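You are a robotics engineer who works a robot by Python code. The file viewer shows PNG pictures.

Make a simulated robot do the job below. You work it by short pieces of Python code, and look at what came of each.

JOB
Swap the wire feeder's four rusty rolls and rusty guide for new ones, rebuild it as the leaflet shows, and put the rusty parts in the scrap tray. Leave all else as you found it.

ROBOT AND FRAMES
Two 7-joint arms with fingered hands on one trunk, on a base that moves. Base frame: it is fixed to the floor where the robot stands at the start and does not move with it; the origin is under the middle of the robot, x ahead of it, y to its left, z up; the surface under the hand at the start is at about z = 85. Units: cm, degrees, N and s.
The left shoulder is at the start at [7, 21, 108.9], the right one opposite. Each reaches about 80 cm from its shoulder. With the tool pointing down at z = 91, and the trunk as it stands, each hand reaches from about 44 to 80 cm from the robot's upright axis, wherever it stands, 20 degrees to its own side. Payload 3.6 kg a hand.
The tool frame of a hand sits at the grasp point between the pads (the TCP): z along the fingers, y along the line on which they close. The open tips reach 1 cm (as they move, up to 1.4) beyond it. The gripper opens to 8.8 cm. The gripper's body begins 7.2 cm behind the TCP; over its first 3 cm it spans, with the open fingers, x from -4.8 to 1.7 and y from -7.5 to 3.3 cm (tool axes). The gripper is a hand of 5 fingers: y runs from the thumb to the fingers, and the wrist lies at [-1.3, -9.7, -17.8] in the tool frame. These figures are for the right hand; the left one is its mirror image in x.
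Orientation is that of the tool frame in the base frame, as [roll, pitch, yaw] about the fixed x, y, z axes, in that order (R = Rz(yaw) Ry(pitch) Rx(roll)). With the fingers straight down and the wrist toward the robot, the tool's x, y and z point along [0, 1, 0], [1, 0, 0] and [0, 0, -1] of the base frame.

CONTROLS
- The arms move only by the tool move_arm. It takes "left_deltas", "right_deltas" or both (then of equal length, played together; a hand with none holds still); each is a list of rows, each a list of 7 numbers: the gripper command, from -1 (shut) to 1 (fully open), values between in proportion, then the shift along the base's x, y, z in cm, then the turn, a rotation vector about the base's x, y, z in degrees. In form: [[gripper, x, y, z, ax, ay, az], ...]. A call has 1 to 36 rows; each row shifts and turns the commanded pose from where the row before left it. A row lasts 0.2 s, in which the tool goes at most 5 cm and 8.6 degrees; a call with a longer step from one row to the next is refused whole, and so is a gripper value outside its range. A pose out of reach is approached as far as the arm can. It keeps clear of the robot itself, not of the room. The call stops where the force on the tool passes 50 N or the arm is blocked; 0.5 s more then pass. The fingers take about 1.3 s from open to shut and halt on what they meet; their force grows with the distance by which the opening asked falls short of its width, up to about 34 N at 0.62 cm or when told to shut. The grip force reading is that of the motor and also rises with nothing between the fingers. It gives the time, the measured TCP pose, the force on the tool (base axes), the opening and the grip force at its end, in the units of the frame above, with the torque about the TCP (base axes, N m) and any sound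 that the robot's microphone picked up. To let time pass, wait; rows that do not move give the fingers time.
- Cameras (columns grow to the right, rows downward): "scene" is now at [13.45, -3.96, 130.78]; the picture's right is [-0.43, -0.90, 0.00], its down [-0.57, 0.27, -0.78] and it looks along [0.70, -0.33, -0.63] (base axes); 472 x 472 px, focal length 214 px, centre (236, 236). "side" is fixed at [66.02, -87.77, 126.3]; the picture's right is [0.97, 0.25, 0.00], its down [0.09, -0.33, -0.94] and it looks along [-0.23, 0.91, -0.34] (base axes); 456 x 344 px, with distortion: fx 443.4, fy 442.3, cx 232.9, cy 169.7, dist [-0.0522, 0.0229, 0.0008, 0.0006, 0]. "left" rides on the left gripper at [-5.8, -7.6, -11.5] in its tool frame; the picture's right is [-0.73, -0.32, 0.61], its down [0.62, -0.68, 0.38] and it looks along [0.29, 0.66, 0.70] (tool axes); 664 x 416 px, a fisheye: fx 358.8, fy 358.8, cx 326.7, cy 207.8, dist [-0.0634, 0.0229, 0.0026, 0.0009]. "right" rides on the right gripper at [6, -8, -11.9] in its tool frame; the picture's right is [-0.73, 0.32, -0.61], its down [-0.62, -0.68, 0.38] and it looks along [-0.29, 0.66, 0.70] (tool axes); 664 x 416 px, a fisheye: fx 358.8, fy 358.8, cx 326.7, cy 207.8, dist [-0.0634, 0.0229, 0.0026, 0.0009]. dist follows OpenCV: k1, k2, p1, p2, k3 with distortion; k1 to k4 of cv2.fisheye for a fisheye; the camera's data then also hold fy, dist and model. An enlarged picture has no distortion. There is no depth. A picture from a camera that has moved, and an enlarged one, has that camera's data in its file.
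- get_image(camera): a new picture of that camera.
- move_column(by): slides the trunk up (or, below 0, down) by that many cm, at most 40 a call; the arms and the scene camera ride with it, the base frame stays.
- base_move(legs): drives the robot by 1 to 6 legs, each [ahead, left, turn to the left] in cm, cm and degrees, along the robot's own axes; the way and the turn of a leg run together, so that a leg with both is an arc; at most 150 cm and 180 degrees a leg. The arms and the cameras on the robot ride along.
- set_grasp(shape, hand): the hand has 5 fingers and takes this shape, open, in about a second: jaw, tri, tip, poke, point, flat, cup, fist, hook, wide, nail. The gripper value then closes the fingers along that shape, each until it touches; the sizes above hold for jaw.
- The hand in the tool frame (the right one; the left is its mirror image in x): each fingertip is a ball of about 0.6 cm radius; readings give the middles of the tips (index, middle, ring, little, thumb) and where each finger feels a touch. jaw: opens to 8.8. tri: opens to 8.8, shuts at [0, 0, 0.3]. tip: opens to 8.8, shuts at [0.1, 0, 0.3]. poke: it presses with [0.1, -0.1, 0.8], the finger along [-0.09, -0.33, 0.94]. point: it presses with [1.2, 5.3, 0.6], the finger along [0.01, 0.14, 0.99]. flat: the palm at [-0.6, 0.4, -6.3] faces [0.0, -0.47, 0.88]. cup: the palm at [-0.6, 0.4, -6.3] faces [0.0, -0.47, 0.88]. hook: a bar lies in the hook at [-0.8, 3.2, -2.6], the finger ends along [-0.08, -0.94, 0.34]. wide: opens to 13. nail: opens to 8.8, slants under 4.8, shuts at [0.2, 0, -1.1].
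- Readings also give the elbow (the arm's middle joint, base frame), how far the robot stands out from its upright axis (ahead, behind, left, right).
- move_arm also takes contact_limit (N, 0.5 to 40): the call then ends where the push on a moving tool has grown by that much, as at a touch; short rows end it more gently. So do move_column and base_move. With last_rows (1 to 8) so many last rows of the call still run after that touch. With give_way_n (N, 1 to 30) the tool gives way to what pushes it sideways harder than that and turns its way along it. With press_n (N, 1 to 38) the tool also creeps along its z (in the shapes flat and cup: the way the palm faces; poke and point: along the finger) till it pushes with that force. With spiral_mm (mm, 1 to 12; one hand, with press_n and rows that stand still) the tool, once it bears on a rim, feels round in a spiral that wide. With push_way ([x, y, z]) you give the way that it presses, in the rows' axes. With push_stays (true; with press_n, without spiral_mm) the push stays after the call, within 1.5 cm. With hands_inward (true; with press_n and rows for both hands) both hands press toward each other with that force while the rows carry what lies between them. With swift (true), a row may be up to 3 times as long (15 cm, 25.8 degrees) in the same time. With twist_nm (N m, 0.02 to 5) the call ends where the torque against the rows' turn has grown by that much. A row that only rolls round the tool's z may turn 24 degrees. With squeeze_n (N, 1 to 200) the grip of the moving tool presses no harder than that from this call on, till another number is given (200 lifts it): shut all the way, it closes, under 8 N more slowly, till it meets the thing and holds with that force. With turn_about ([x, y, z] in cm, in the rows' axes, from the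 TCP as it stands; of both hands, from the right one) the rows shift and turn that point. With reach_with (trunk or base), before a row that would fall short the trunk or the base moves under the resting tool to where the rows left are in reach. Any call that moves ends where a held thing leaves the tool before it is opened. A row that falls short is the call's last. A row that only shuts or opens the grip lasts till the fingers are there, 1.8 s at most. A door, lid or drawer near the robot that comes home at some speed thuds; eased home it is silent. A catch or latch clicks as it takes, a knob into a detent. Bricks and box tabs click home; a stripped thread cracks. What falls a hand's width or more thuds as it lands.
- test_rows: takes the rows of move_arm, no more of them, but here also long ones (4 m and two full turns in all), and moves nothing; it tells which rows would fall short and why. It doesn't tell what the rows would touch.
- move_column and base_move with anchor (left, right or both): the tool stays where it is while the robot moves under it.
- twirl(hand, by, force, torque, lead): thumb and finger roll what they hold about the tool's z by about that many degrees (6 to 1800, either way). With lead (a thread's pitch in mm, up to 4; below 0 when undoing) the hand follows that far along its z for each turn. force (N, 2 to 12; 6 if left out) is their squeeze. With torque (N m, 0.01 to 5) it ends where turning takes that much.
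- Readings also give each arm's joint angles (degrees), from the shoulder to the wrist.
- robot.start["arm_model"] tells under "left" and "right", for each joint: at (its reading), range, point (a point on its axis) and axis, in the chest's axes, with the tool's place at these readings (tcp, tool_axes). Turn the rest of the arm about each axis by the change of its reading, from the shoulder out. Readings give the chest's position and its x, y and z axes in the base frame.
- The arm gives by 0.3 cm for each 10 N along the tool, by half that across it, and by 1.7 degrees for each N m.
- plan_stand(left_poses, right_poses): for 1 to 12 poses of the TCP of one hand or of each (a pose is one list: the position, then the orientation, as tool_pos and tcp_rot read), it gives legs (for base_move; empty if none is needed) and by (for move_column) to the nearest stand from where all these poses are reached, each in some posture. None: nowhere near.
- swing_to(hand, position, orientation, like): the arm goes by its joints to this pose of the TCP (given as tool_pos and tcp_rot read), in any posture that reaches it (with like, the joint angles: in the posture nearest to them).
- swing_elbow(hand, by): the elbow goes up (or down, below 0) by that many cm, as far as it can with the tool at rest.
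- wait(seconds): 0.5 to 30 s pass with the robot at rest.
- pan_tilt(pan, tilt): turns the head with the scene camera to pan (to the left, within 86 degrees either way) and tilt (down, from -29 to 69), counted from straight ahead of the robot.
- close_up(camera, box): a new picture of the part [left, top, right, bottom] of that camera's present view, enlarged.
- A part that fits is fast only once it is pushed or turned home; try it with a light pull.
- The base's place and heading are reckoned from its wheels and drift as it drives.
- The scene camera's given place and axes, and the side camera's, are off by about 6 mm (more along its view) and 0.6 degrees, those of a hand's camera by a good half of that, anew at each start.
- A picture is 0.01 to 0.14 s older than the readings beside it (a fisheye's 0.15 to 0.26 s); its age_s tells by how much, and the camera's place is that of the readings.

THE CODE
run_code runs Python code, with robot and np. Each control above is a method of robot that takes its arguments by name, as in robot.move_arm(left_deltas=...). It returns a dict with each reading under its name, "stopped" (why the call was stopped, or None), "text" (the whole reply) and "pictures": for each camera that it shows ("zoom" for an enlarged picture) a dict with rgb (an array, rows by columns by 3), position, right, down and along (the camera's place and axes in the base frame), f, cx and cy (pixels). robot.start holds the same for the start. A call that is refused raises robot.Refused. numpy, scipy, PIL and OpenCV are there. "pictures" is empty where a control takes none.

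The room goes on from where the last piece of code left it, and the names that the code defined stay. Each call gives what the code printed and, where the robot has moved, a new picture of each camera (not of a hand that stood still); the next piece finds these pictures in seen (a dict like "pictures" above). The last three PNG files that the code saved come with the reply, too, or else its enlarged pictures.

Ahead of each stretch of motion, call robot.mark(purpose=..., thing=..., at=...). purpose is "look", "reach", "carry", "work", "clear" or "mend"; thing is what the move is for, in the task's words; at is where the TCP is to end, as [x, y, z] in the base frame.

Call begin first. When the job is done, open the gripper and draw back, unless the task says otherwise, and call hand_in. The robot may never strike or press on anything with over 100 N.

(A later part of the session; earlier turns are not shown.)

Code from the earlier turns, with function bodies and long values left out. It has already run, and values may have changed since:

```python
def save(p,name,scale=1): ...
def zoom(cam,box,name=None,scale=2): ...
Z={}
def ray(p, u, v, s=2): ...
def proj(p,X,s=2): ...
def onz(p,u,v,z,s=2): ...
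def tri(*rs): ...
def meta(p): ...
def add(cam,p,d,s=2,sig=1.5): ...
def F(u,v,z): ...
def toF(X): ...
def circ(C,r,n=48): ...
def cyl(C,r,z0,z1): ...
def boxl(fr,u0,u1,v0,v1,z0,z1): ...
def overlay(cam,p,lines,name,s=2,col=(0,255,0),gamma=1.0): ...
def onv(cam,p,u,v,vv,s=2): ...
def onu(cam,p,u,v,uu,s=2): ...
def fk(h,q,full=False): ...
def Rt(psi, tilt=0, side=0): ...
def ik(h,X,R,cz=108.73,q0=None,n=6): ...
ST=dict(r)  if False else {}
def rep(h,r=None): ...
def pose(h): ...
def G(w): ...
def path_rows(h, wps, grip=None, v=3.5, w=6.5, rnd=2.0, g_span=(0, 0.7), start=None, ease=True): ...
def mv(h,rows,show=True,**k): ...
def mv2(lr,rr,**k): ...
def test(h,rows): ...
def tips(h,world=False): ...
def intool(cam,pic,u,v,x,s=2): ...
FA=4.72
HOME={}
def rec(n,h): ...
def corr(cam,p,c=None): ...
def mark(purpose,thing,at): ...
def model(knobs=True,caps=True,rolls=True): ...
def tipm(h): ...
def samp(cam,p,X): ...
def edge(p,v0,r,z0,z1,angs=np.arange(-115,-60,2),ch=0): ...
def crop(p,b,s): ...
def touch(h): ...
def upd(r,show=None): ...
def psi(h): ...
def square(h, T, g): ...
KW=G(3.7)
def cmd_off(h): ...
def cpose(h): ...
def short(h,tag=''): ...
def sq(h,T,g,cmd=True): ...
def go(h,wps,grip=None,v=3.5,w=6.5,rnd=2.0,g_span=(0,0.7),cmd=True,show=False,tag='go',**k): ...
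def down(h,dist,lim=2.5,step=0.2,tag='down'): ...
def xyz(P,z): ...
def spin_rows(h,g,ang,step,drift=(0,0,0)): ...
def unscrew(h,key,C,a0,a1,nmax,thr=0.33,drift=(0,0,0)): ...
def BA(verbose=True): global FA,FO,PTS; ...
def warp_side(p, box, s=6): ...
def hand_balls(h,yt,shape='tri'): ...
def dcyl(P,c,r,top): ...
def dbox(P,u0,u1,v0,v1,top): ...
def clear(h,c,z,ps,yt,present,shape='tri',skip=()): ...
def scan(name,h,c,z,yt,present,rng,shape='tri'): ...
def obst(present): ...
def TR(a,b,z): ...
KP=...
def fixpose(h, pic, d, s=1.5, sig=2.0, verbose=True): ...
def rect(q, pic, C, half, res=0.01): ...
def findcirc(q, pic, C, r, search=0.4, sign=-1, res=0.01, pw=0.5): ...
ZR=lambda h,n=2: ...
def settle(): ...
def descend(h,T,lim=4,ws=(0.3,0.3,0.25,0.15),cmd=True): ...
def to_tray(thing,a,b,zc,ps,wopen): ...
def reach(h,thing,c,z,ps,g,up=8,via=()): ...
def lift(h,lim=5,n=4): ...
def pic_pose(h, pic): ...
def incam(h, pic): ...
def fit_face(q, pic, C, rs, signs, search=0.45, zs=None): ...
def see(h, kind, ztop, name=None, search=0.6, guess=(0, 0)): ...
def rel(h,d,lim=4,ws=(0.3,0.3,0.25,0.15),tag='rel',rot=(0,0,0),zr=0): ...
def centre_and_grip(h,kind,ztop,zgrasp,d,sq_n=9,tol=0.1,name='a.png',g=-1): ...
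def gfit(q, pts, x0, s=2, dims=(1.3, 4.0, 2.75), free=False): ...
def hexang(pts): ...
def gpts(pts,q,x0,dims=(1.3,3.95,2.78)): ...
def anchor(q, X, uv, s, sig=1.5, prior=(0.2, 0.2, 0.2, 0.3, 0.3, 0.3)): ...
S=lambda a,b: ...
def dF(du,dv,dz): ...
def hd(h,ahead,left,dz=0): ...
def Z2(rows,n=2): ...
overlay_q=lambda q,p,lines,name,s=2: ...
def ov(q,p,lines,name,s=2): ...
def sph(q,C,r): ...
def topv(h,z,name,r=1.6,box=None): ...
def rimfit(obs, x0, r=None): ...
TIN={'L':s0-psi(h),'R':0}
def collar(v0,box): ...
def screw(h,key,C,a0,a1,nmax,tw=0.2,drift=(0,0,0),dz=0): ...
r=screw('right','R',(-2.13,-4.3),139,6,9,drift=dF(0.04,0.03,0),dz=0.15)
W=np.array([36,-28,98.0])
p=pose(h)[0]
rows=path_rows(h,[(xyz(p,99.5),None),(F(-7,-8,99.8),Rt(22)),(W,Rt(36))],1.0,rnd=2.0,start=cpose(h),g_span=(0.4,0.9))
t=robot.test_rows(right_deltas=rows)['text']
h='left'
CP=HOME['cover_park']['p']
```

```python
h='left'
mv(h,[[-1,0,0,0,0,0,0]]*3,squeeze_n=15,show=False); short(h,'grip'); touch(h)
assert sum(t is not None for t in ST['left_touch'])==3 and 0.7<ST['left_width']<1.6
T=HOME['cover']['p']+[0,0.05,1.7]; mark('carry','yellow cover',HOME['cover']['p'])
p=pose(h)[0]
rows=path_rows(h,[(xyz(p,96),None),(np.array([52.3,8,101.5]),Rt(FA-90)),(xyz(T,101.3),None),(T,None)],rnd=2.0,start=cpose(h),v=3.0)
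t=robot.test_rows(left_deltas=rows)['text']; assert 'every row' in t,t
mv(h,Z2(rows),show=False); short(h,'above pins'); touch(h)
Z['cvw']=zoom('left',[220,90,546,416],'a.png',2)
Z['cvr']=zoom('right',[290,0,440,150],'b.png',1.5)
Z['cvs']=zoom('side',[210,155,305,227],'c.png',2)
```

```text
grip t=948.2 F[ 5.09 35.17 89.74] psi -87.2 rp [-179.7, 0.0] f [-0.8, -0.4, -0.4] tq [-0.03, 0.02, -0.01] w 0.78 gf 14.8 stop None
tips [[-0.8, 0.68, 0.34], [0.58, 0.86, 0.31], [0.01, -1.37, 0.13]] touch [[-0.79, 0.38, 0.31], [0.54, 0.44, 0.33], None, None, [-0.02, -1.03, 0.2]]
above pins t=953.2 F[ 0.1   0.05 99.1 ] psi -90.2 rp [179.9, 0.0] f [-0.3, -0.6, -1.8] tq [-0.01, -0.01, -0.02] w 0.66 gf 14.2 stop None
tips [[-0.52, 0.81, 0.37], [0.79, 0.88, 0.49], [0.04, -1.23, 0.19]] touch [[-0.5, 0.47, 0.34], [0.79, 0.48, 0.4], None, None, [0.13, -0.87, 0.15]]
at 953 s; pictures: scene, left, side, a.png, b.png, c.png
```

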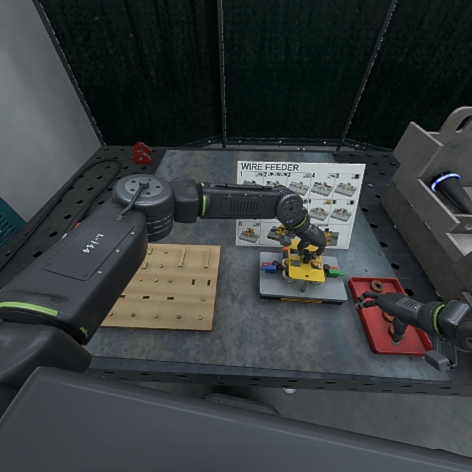

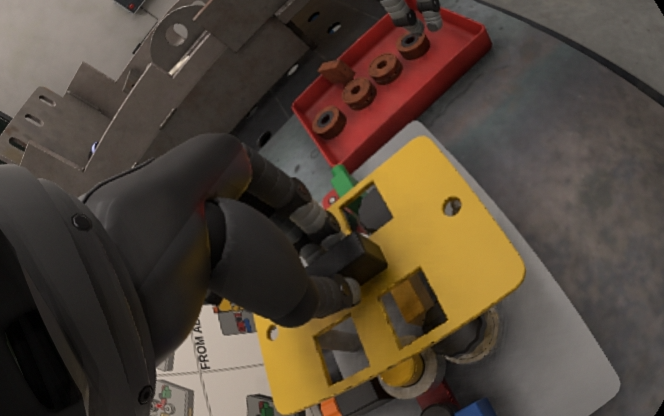

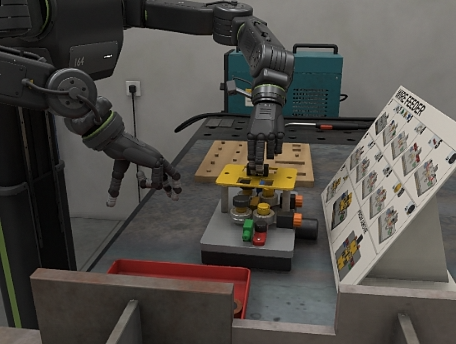

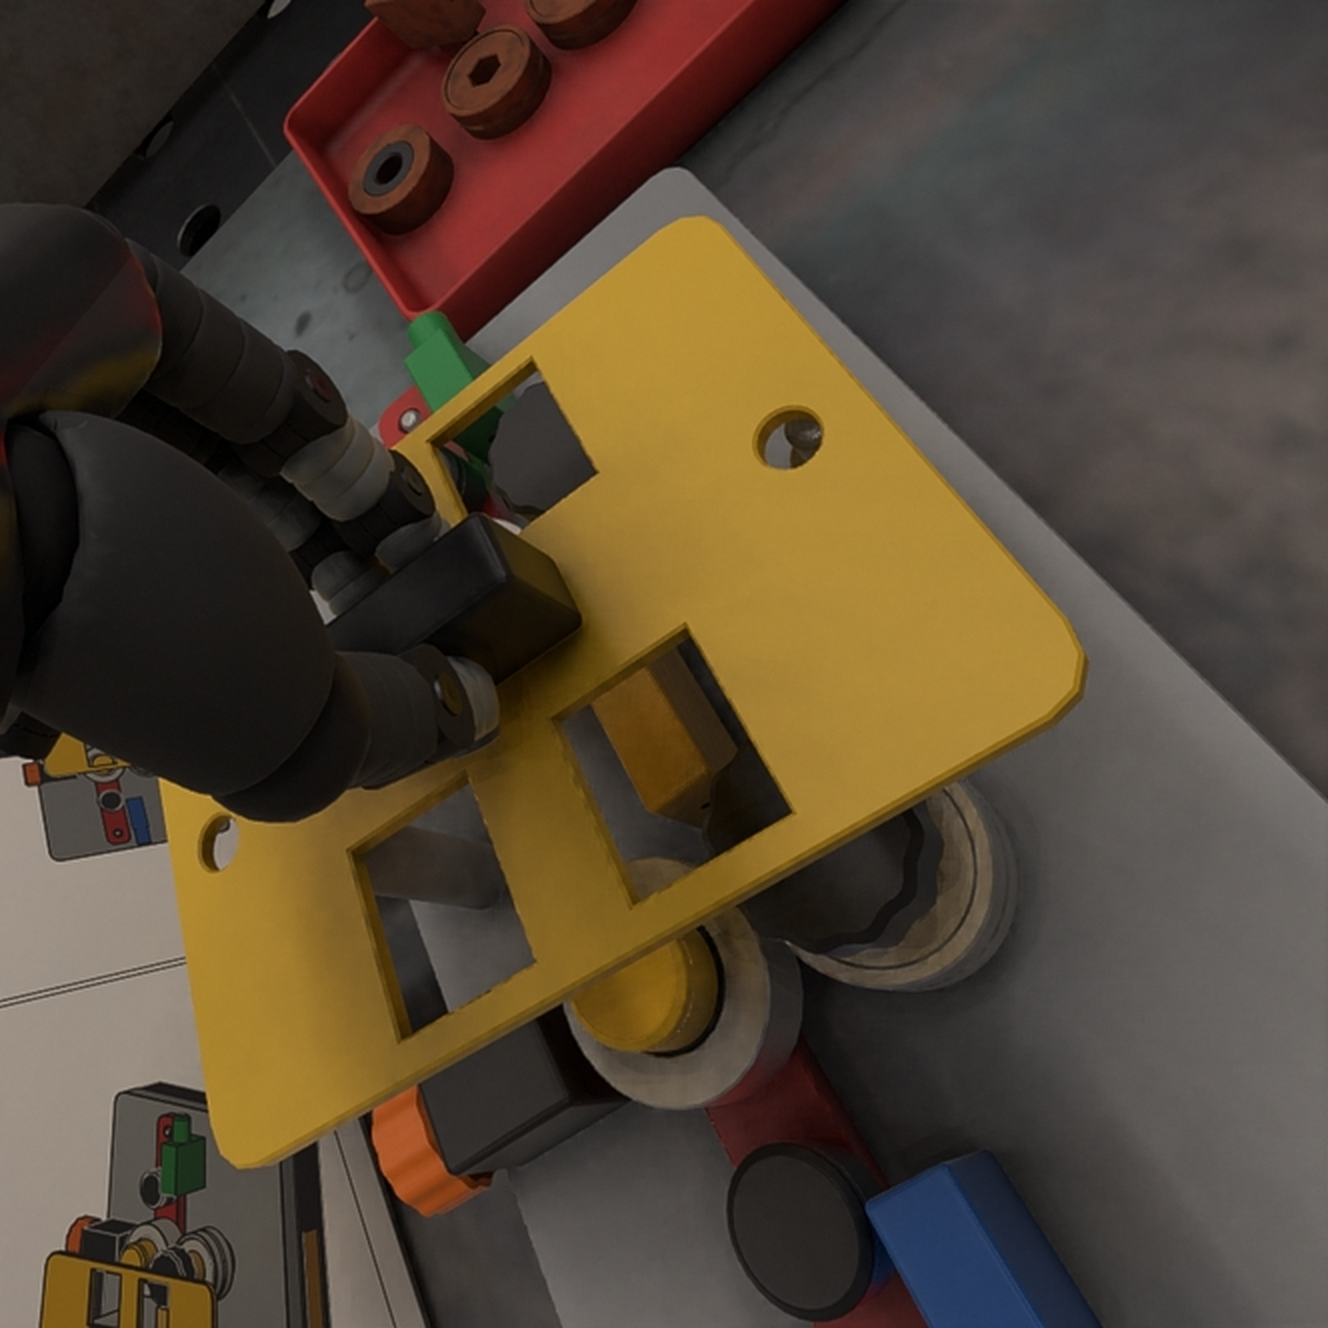

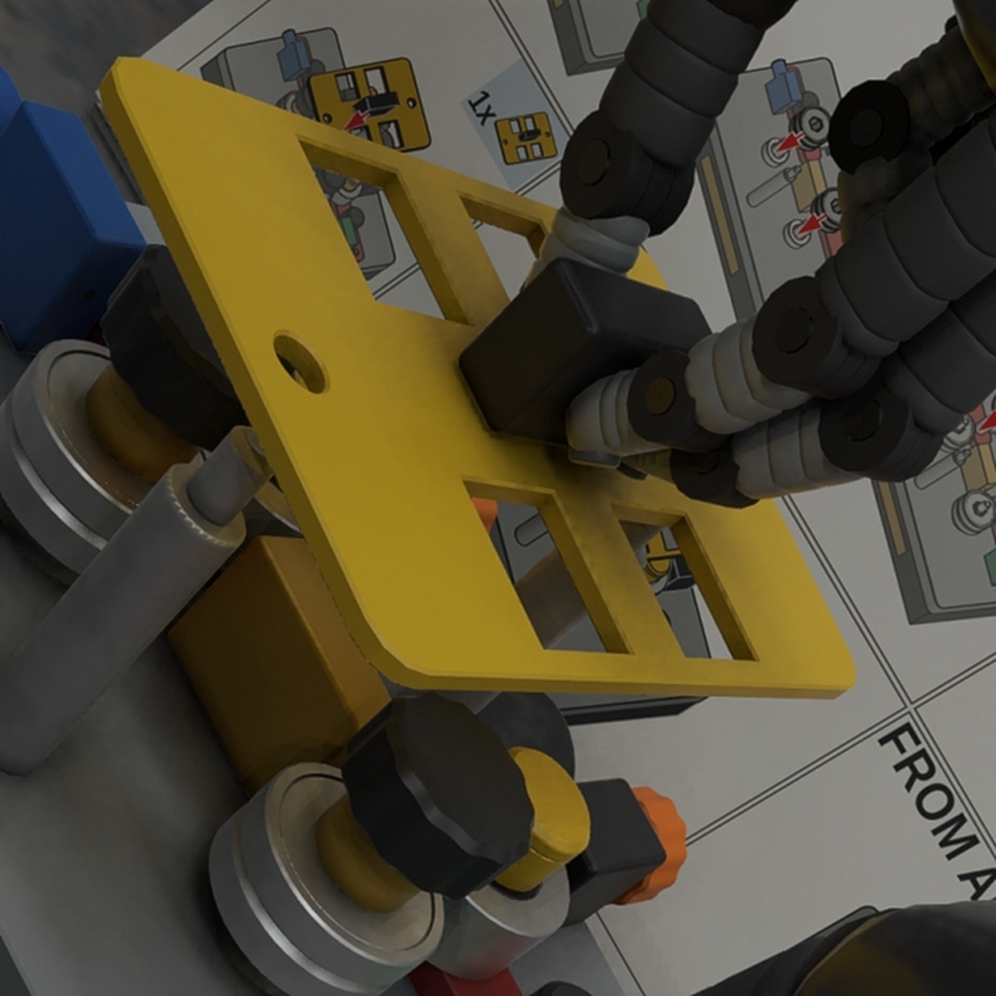

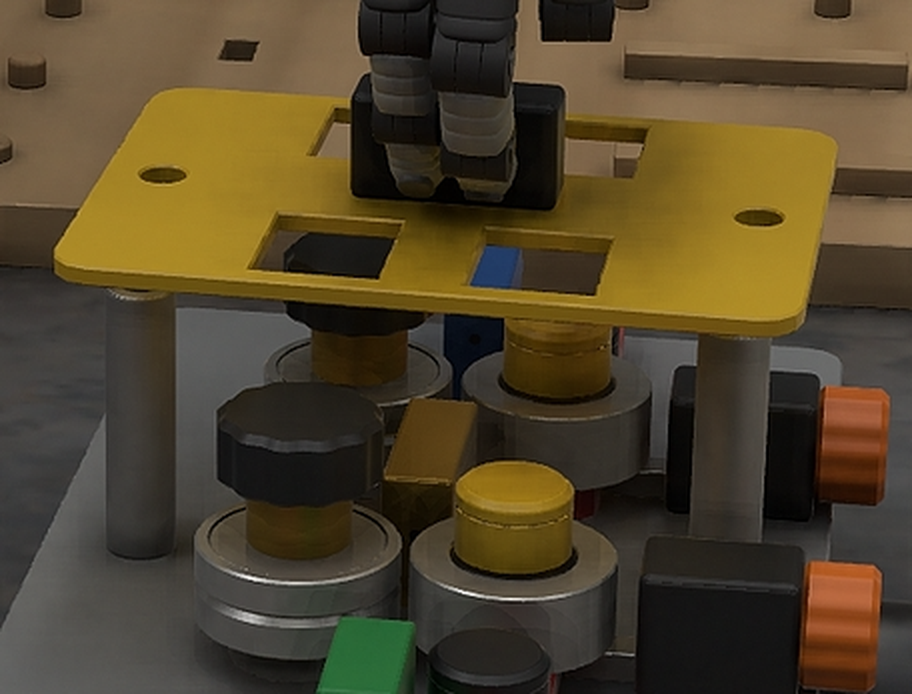

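```python
ql=anchor(corr('left',Z['cvw']),[KP['rap'],F(2.0,8.0,92.22)],[(408,419),(797,1229)],2)
qr0=corr('right',Z['cvr']); A,s_=findcirc(qr0,Z['cvr'],F(-2,-4.2,92.45),1.66,0.5,0); print(toF(A),s_)
qr=anchor(qr0,[F(-0.62,1.97,92.8),F(-0.62,1.97,90.03),KP['fpin']],[(260,537),(167,629),(259,447)],1.5)
qs=corr('side',Z['cvs']); print('posts in side',proj(qs,[F(-5.8,0,95.7),F(-5.8,0,90.03),F(5.8,0,95.7),KP['fpin'],KP['rpin']],2).round(1))
qs=anchor(qs,[F(-5.8,0,90.03),F(-5.8,0,95.7)],[(140.5,546),(140,290)],2)
H1,e=tri(ray(ql,788,437,2),ray(qr,302,361,1.5),ray(qs,163,173,2)); print('front hole',toF(H1),e)
H2,e=tri(ray(ql,220,842,2),ray(qs,759,216,2)); print('rear hole',toF(H2),e)
print(toF(onz(ql,788,437,H1[2],2)),toF(onz(ql,220,842,H2[2],2)))
ov(qs,Z['cvs'],cyl(F(-5.8,0,0),0.7,90.03,95.7)+cyl(F(5.8,0,0),0.7,90.03,95.7)+cyl(F(-5.8,0,0),0.4,95.7,H1[2])+cyl(F(5.8,0,0),0.4,95.7,H2[2]),'c.png')
ov(ql,Z['cvw'],cyl(F(-5.8,0,0),0.4,96.6,H1[2])+cyl(F(5.8,0,0),0.4,96.6,H2[2])+cyl(F(5.8,0,0),0.7,90.03,90.03)+cyl(F(-2,4.2,0),1.66,92.45,92.45),'a.png')
```

```text
anchor [-0.04  0.07  0.18  0.   -0.01 -0.25] res [ 0.3 -0.6 -0.2  0.3]
[-2.17 -4.3  92.45] 0.1954554319381714
  anchor [-0.19  0.01  0.23 -0.35 -0.02  0.08] res [-0.2 -3.9 -0.   4.6  0.2 -0.4]
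posts in side [[138.1 281.1]
 [138.8 545.2]
 [735.9 320.4]
 [138.5 229.9]
 [738.  268.1]]
  anchor [ 0.03 -0.15  0.17  0.    0.    0.02] res [ 0.1  3.7 -0.1 -3.7]
front hole [-5.44  0.6  97.81] [0.02 0.05 0.05]
rear hole [ 6.09  0.13 97.89] [0.04 0.04]
[-5.43  0.62 97.81] [ 6.04  0.14 97.89]
at 953 s; pictures: c.png, a.png
```

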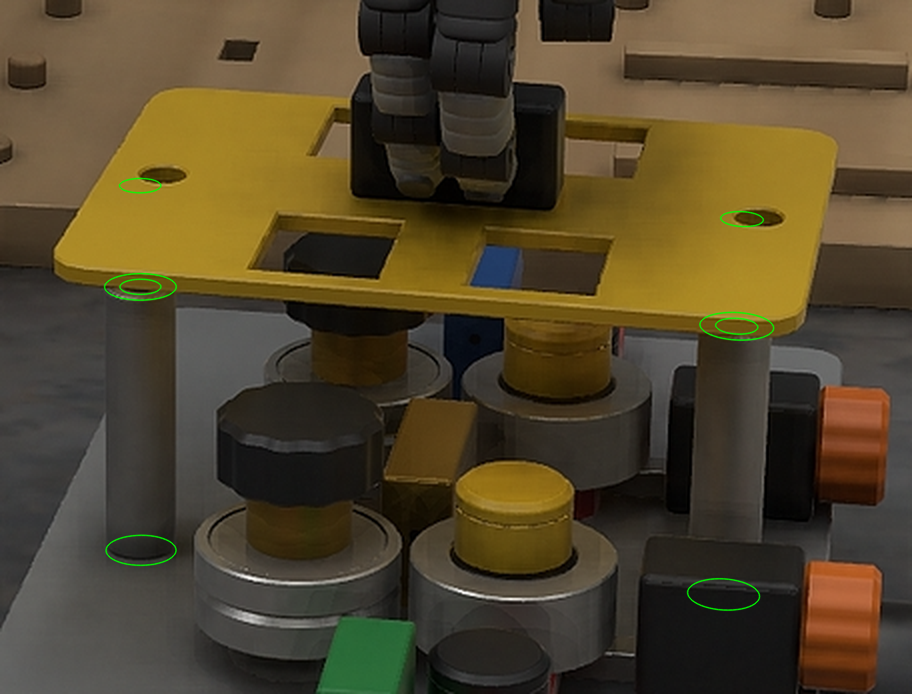

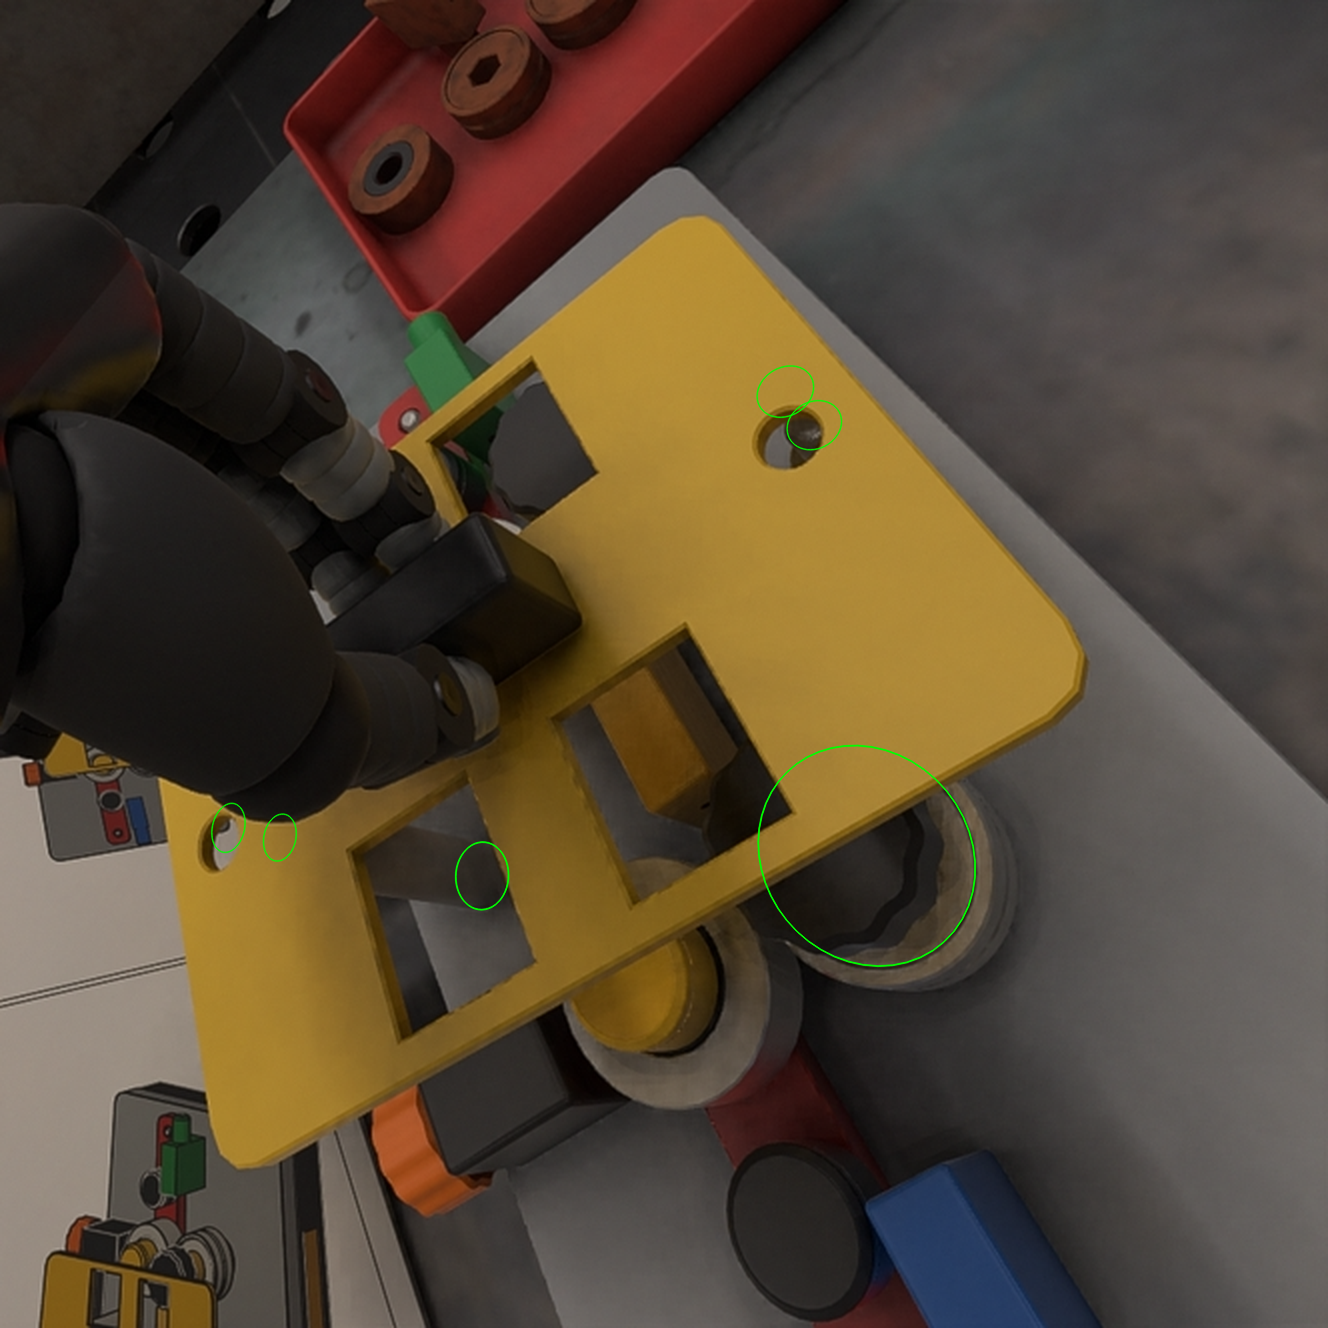

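```python
h='left'; d=dF(-0.32,-0.37,-0.5)
rel(h,d,lim=3,ws=(0.4,0.35,0.25),rot=(0,0,2.3),zr=2); touch(h); assert not ST['stopped']
Z['cvw2']=zoom('left',[220,90,546,416],'a.png',2)
Z['cvr2']=zoom('right',[290,0,440,150],'b.png',1.5)
Z['cvs2']=zoom('side',[210,155,305,227],'c.png',2)
```

```text
rel t=954.5 F[-0.39 -0.38 98.64] psi -87.6 rp [-179.9, 0.1] f [0.5, 0.8, 0.3] tq [0.02, -0.01, -0.01] w 0.73 gf 15.6 stop None
tips [[-0.52, 0.81, 0.37], [0.78, 0.77, 0.27], [0.04, -1.23, 0.19]] touch [[-0.5, 0.42, 0.27], [0.84, 0.46, 0.34], None, None, [0.08, -0.86, 0.17]]
at 955 s; pictures: scene, left, side, a.png, b.png, c.png
```

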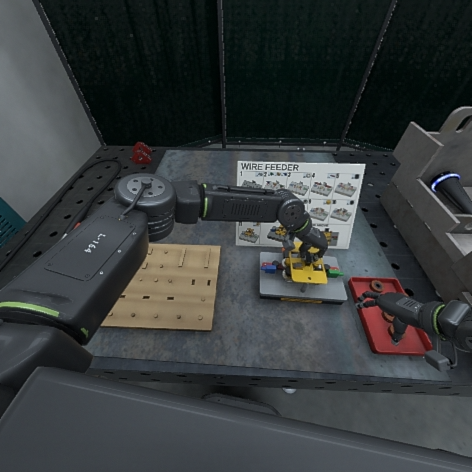

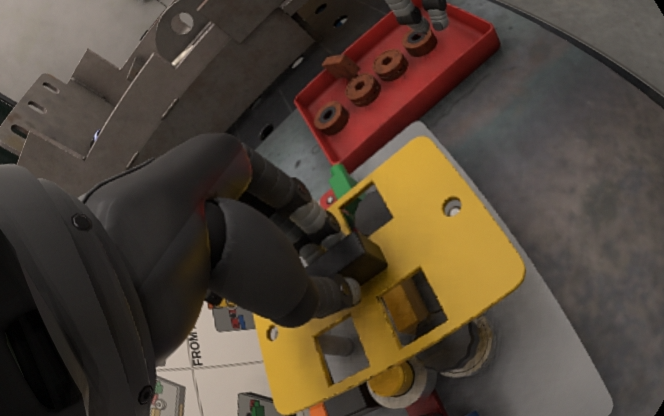

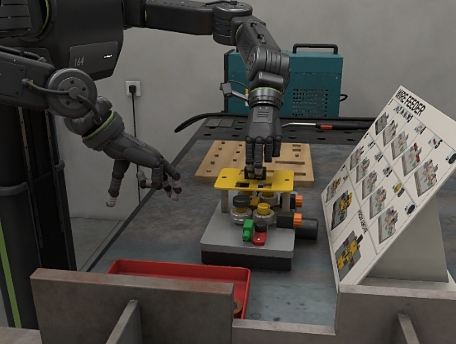

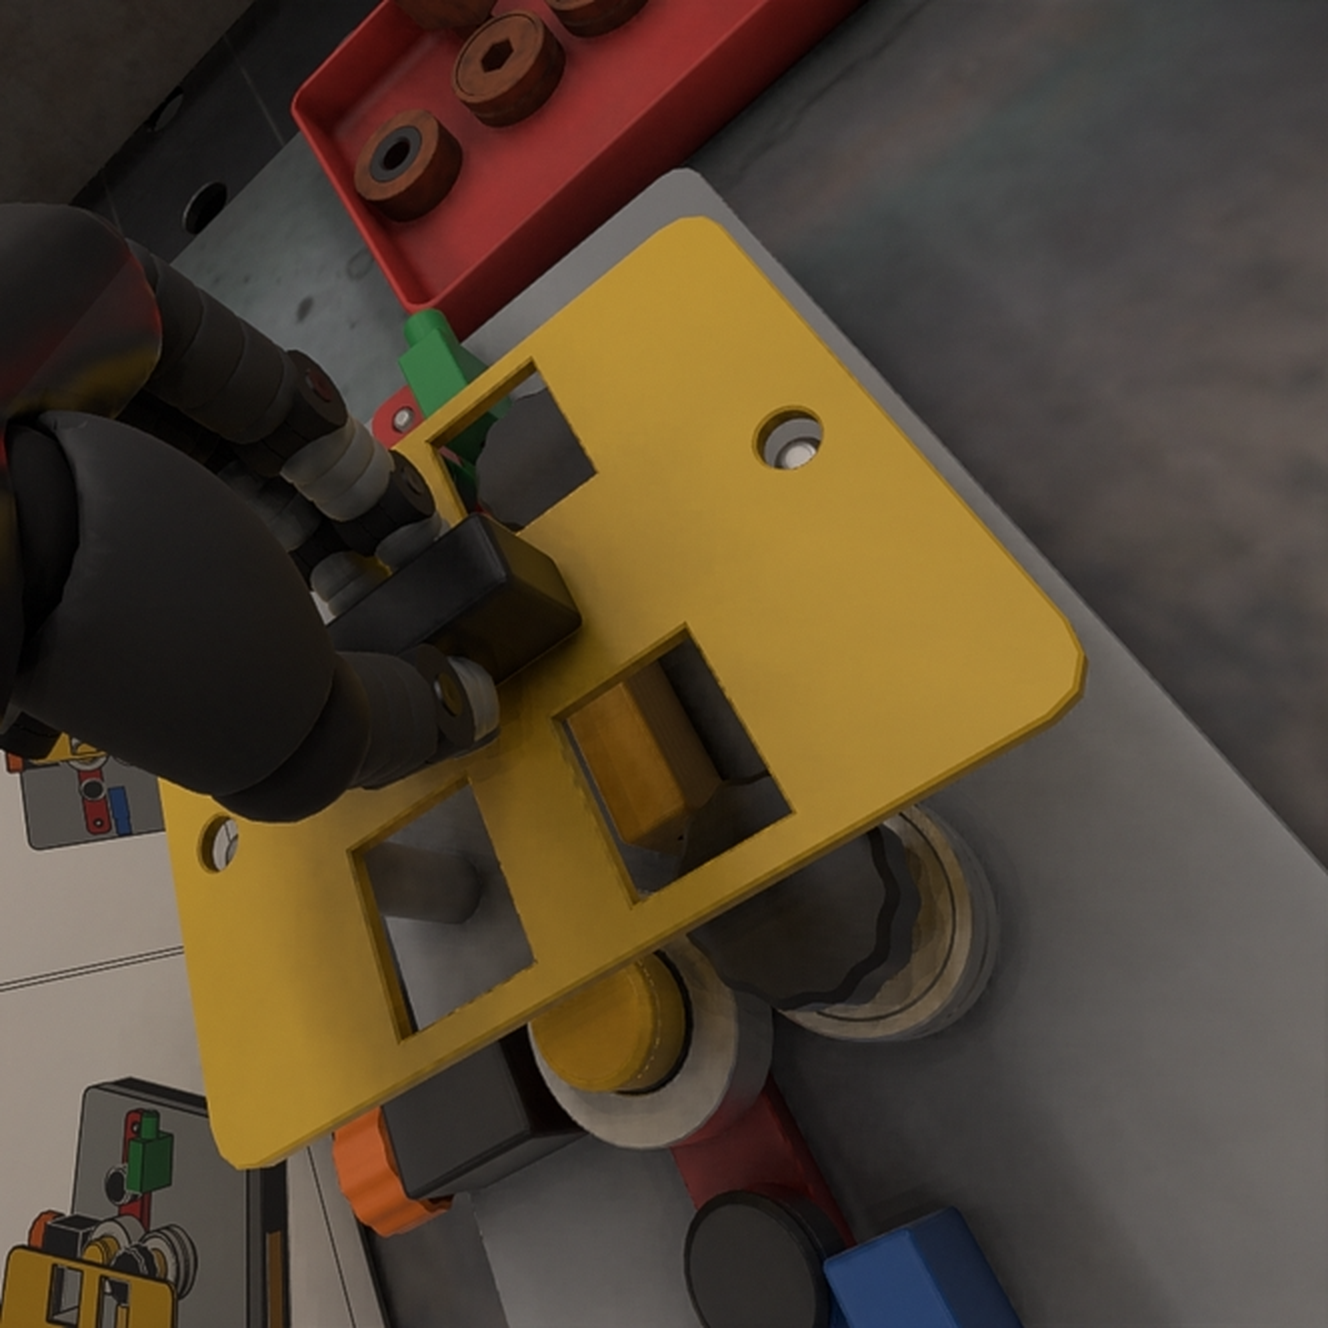

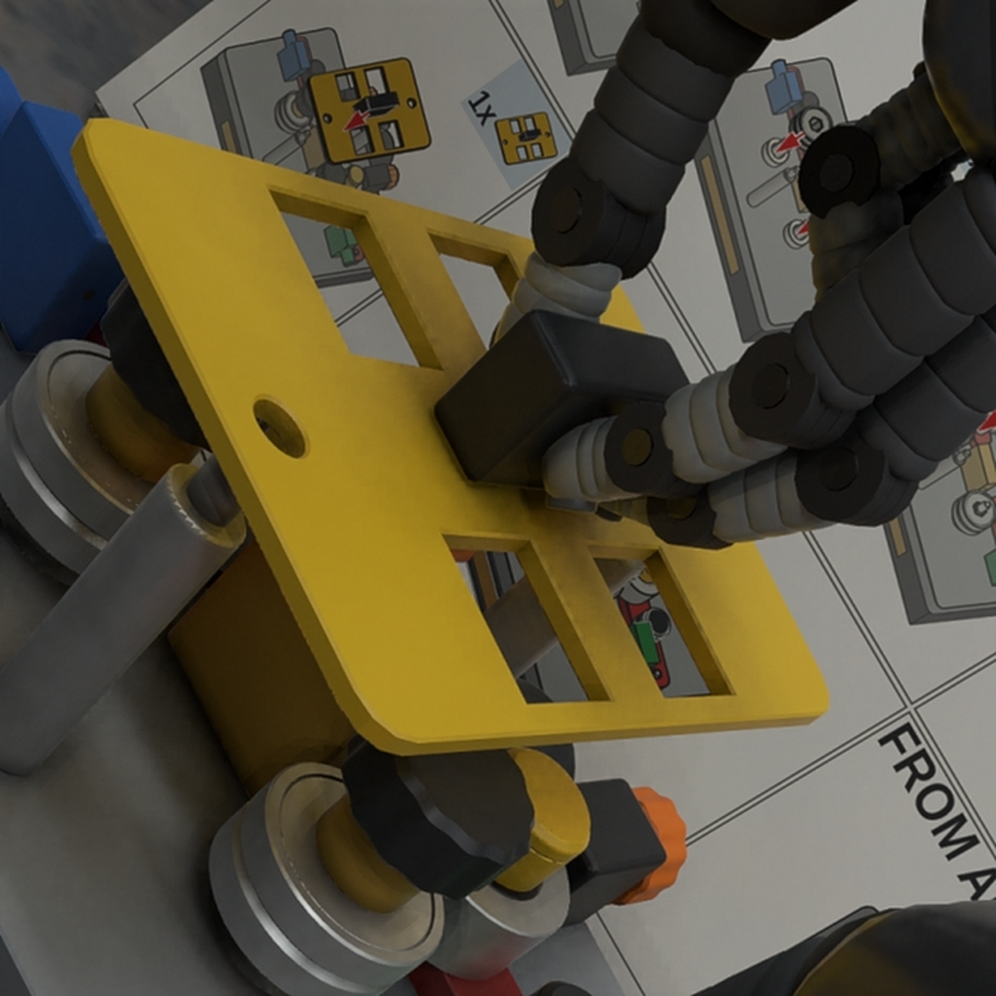

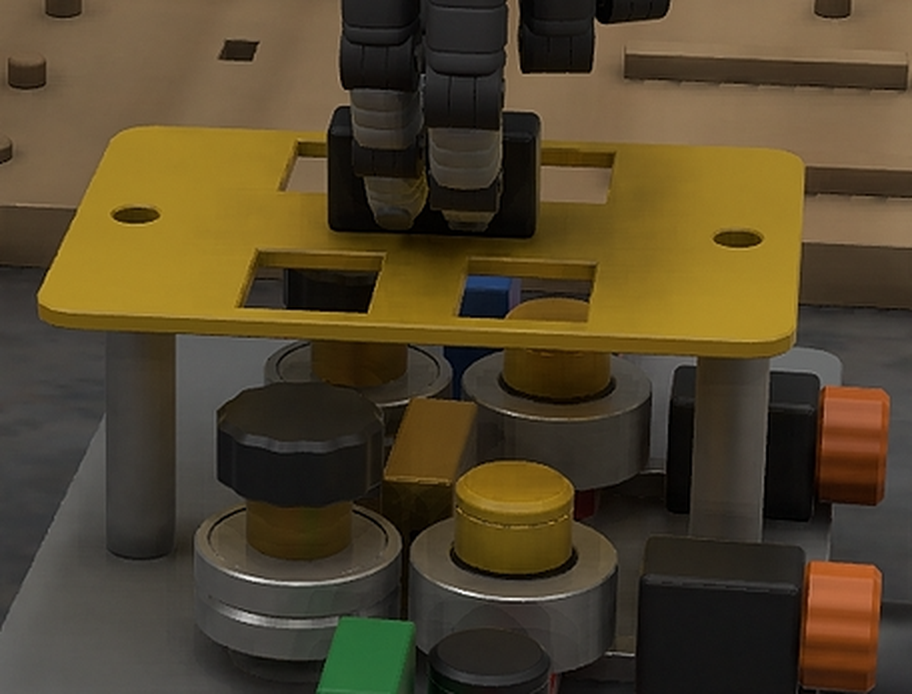

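```python
ql=anchor(corr('left',Z['cvw2']),[KP['rap'],KP['fpin'],F(2.0,8.0,92.22)],[(403,417),(799,459),(756,1281)],2)
qr=anchor(corr('right',Z['cvr2']),[F(-0.62,1.97,92.8),F(-0.62,1.97,90.03),KP['fpin']],[(260,537),(167,629),(259,447)],1.5)
qs=anchor(corr('side',Z['cvs2']),[F(-5.8,0,90.03),F(-5.8,0,95.7)],[(140.5,546),(140,283)],2)
H1,e=tri(ray(ql,788,438,2),ray(qr,281,427,1.5),ray(qs,136,213,2)); print('front hole',toF(H1),e)
H2,e=tri(ray(ql,220,842,2),ray(qs,738,238,2)); print('rear hole',toF(H2),e)
print(toF(KP['fpin']),toF(KP['rpin']))
```

```text
anchor [-0.02  0.08  0.09  0.15 -0.28 -0.16] res [-0.2  0.5  0.8 -0.3 -0.7  0.1]
  anchor [-0.19  0.02  0.23 -0.35 -0.03  0.08] res [-0.2 -3.9 -0.   4.6  0.2 -0.4]
  anchor [-0.   -0.02  0.03  0.01  0.    0.02] res [ 0.1  0.5 -0.1 -0.5]
front hole [-5.85 -0.11 97.22] [0.01 0.03 0.03]
rear hole [ 5.69 -0.07 97.41] [0.05 0.05]
[-5.79  0.   96.77] [ 5.79 -0.   96.77]
at 955 s; pictures: none, as the robot has not moved
```

```python
h='left'; d=dF(0.07,0.09,0)
mv(h,[[-1,float(d[0]),float(d[1]),0,0,0,0]]+[[-1,0,0,-0.15,0,0,0]]*12,contact_limit=4,show=False); short(h,'onto pins'); touch(h)
settle(); print(ST['left_mean force'])
Z['cvw3']=zoom('left',[220,90,546,416],'a.png',1.5)
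Z['cvs3']=zoom('side',[210,155,305,227],'c.png',2)
```

```text
onto pins t=957.5 F[-0.3  -0.38 97.29] psi -87.6 rp [-179.9, 0.2] f [0.3, 0.6, 0.4] tq [-0.02, 0.01, 0.01] w 0.68 gf 15.0 stop stopped in row 12 (left hand): the force on the tool changed by as much as was asked; the commanded pose now lies on the row's line, as far along as the tool got
tips [[-0.5, 0.72, 0.25], [0.78, 0.77, 0.27], [0.22, -1.37, 0.3]] touch [[-0.51, 0.42, 0.3], [0.8, 0.38, 0.35], None, None, [0.18, -1.05, 0.24]]
[0.45, -0.14, 0.61]
at 958 s; pictures: scene, left, side, a.png, c.png
```

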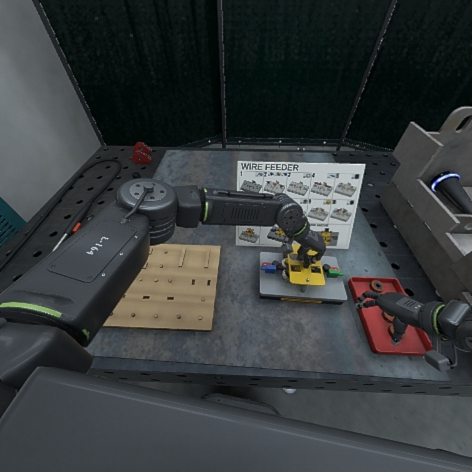

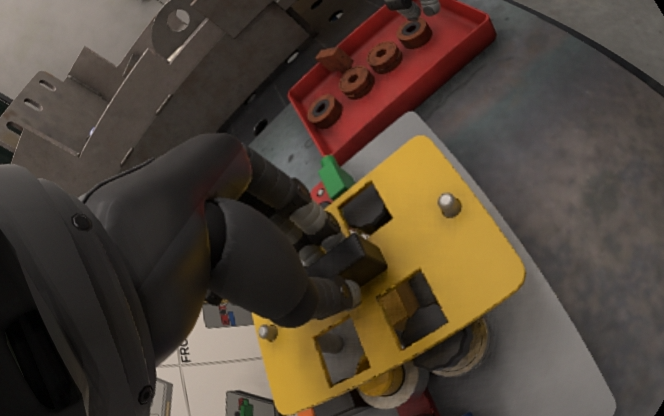

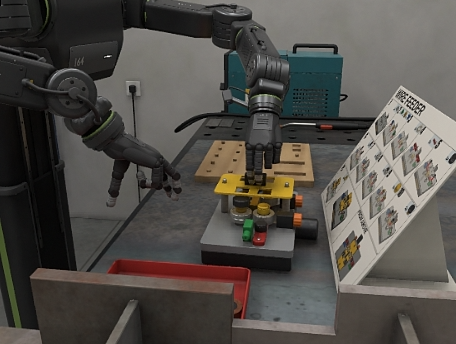

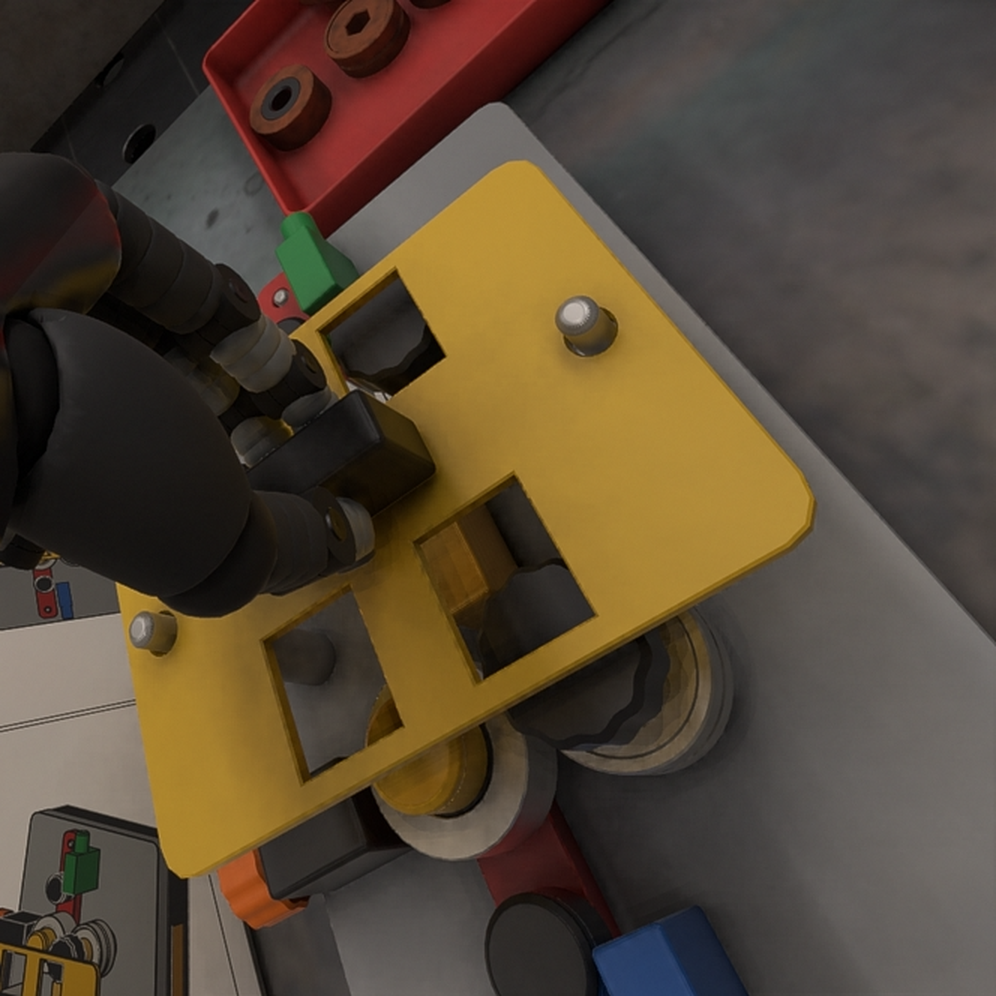

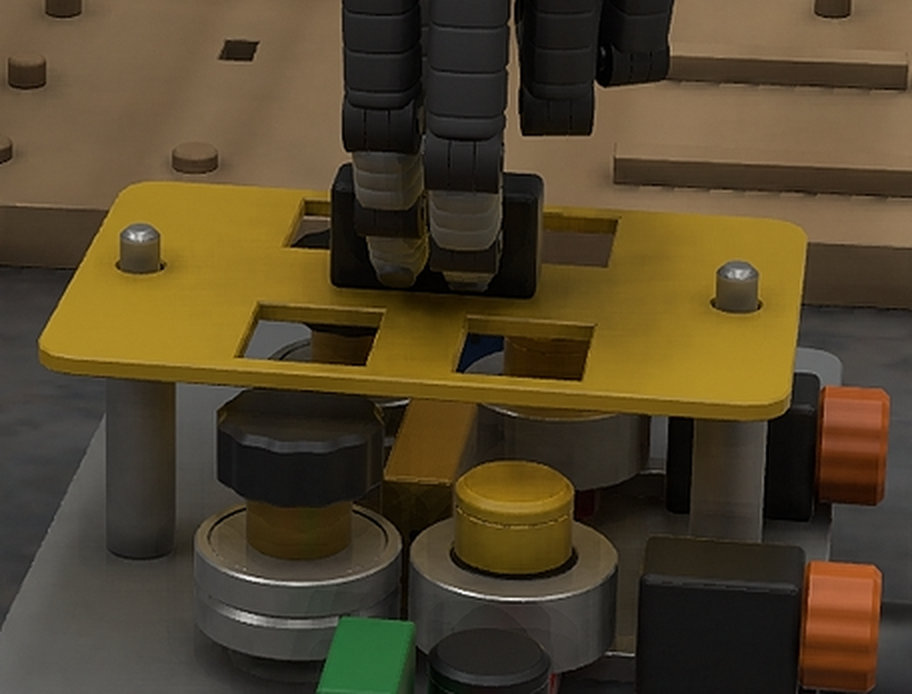

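```python
h='left'; p=pose(h)[0]; W=np.array([41,14,103.0])
mark('clear','yellow cover',W)
mv(h,[[G(3.0),0,0,0,0,0,0]],show=False); short(h,'open'); touch(h)
rows=path_rows(h,[(xyz(p,103),None),(W,Rt(-60))],1.0,rnd=1.5,start=cpose(h),g_span=(0.3,0.9),v=3.0)
t=robot.test_rows(left_deltas=rows)['text']; assert 'every row' in t,t
mv(h,Z2(rows),show=False); short(h,'back')
Z['fin_s']=zoom('side',[195,160,325,275],'a.png',2.4)
Z['fin_c']=zoom('scene',[250,232,440,372],'b.png',2.6)
Z['fin_r']=zoom('right',[200,0,440,240],'c.png',1.8)
```

```text
open t=959.7 F[-0.18 -0.35 97.3 ] psi -87.6 rp [-179.9, 0.1] f [-0.5, 0.4, 0.2] tq [0.01, 0.01, 0.01] w 2.85 gf 0.1 stop None
tips [[-0.74, 2.11, 0.36], [0.7, 2.12, 0.35], [0.0, -2.23, 0.2]] touch None
back t=963.4 F[ -8.04  27.76 103.14] psi -65.1 rp [179.8, -0.1] f [-0.3, 0.2, -0.3] tq [0.01, -0.03, -0.01] w 8.67 gf 0.1 stop None
at 963 s; pictures: scene, left, side, a.png, b.png, c.png
```

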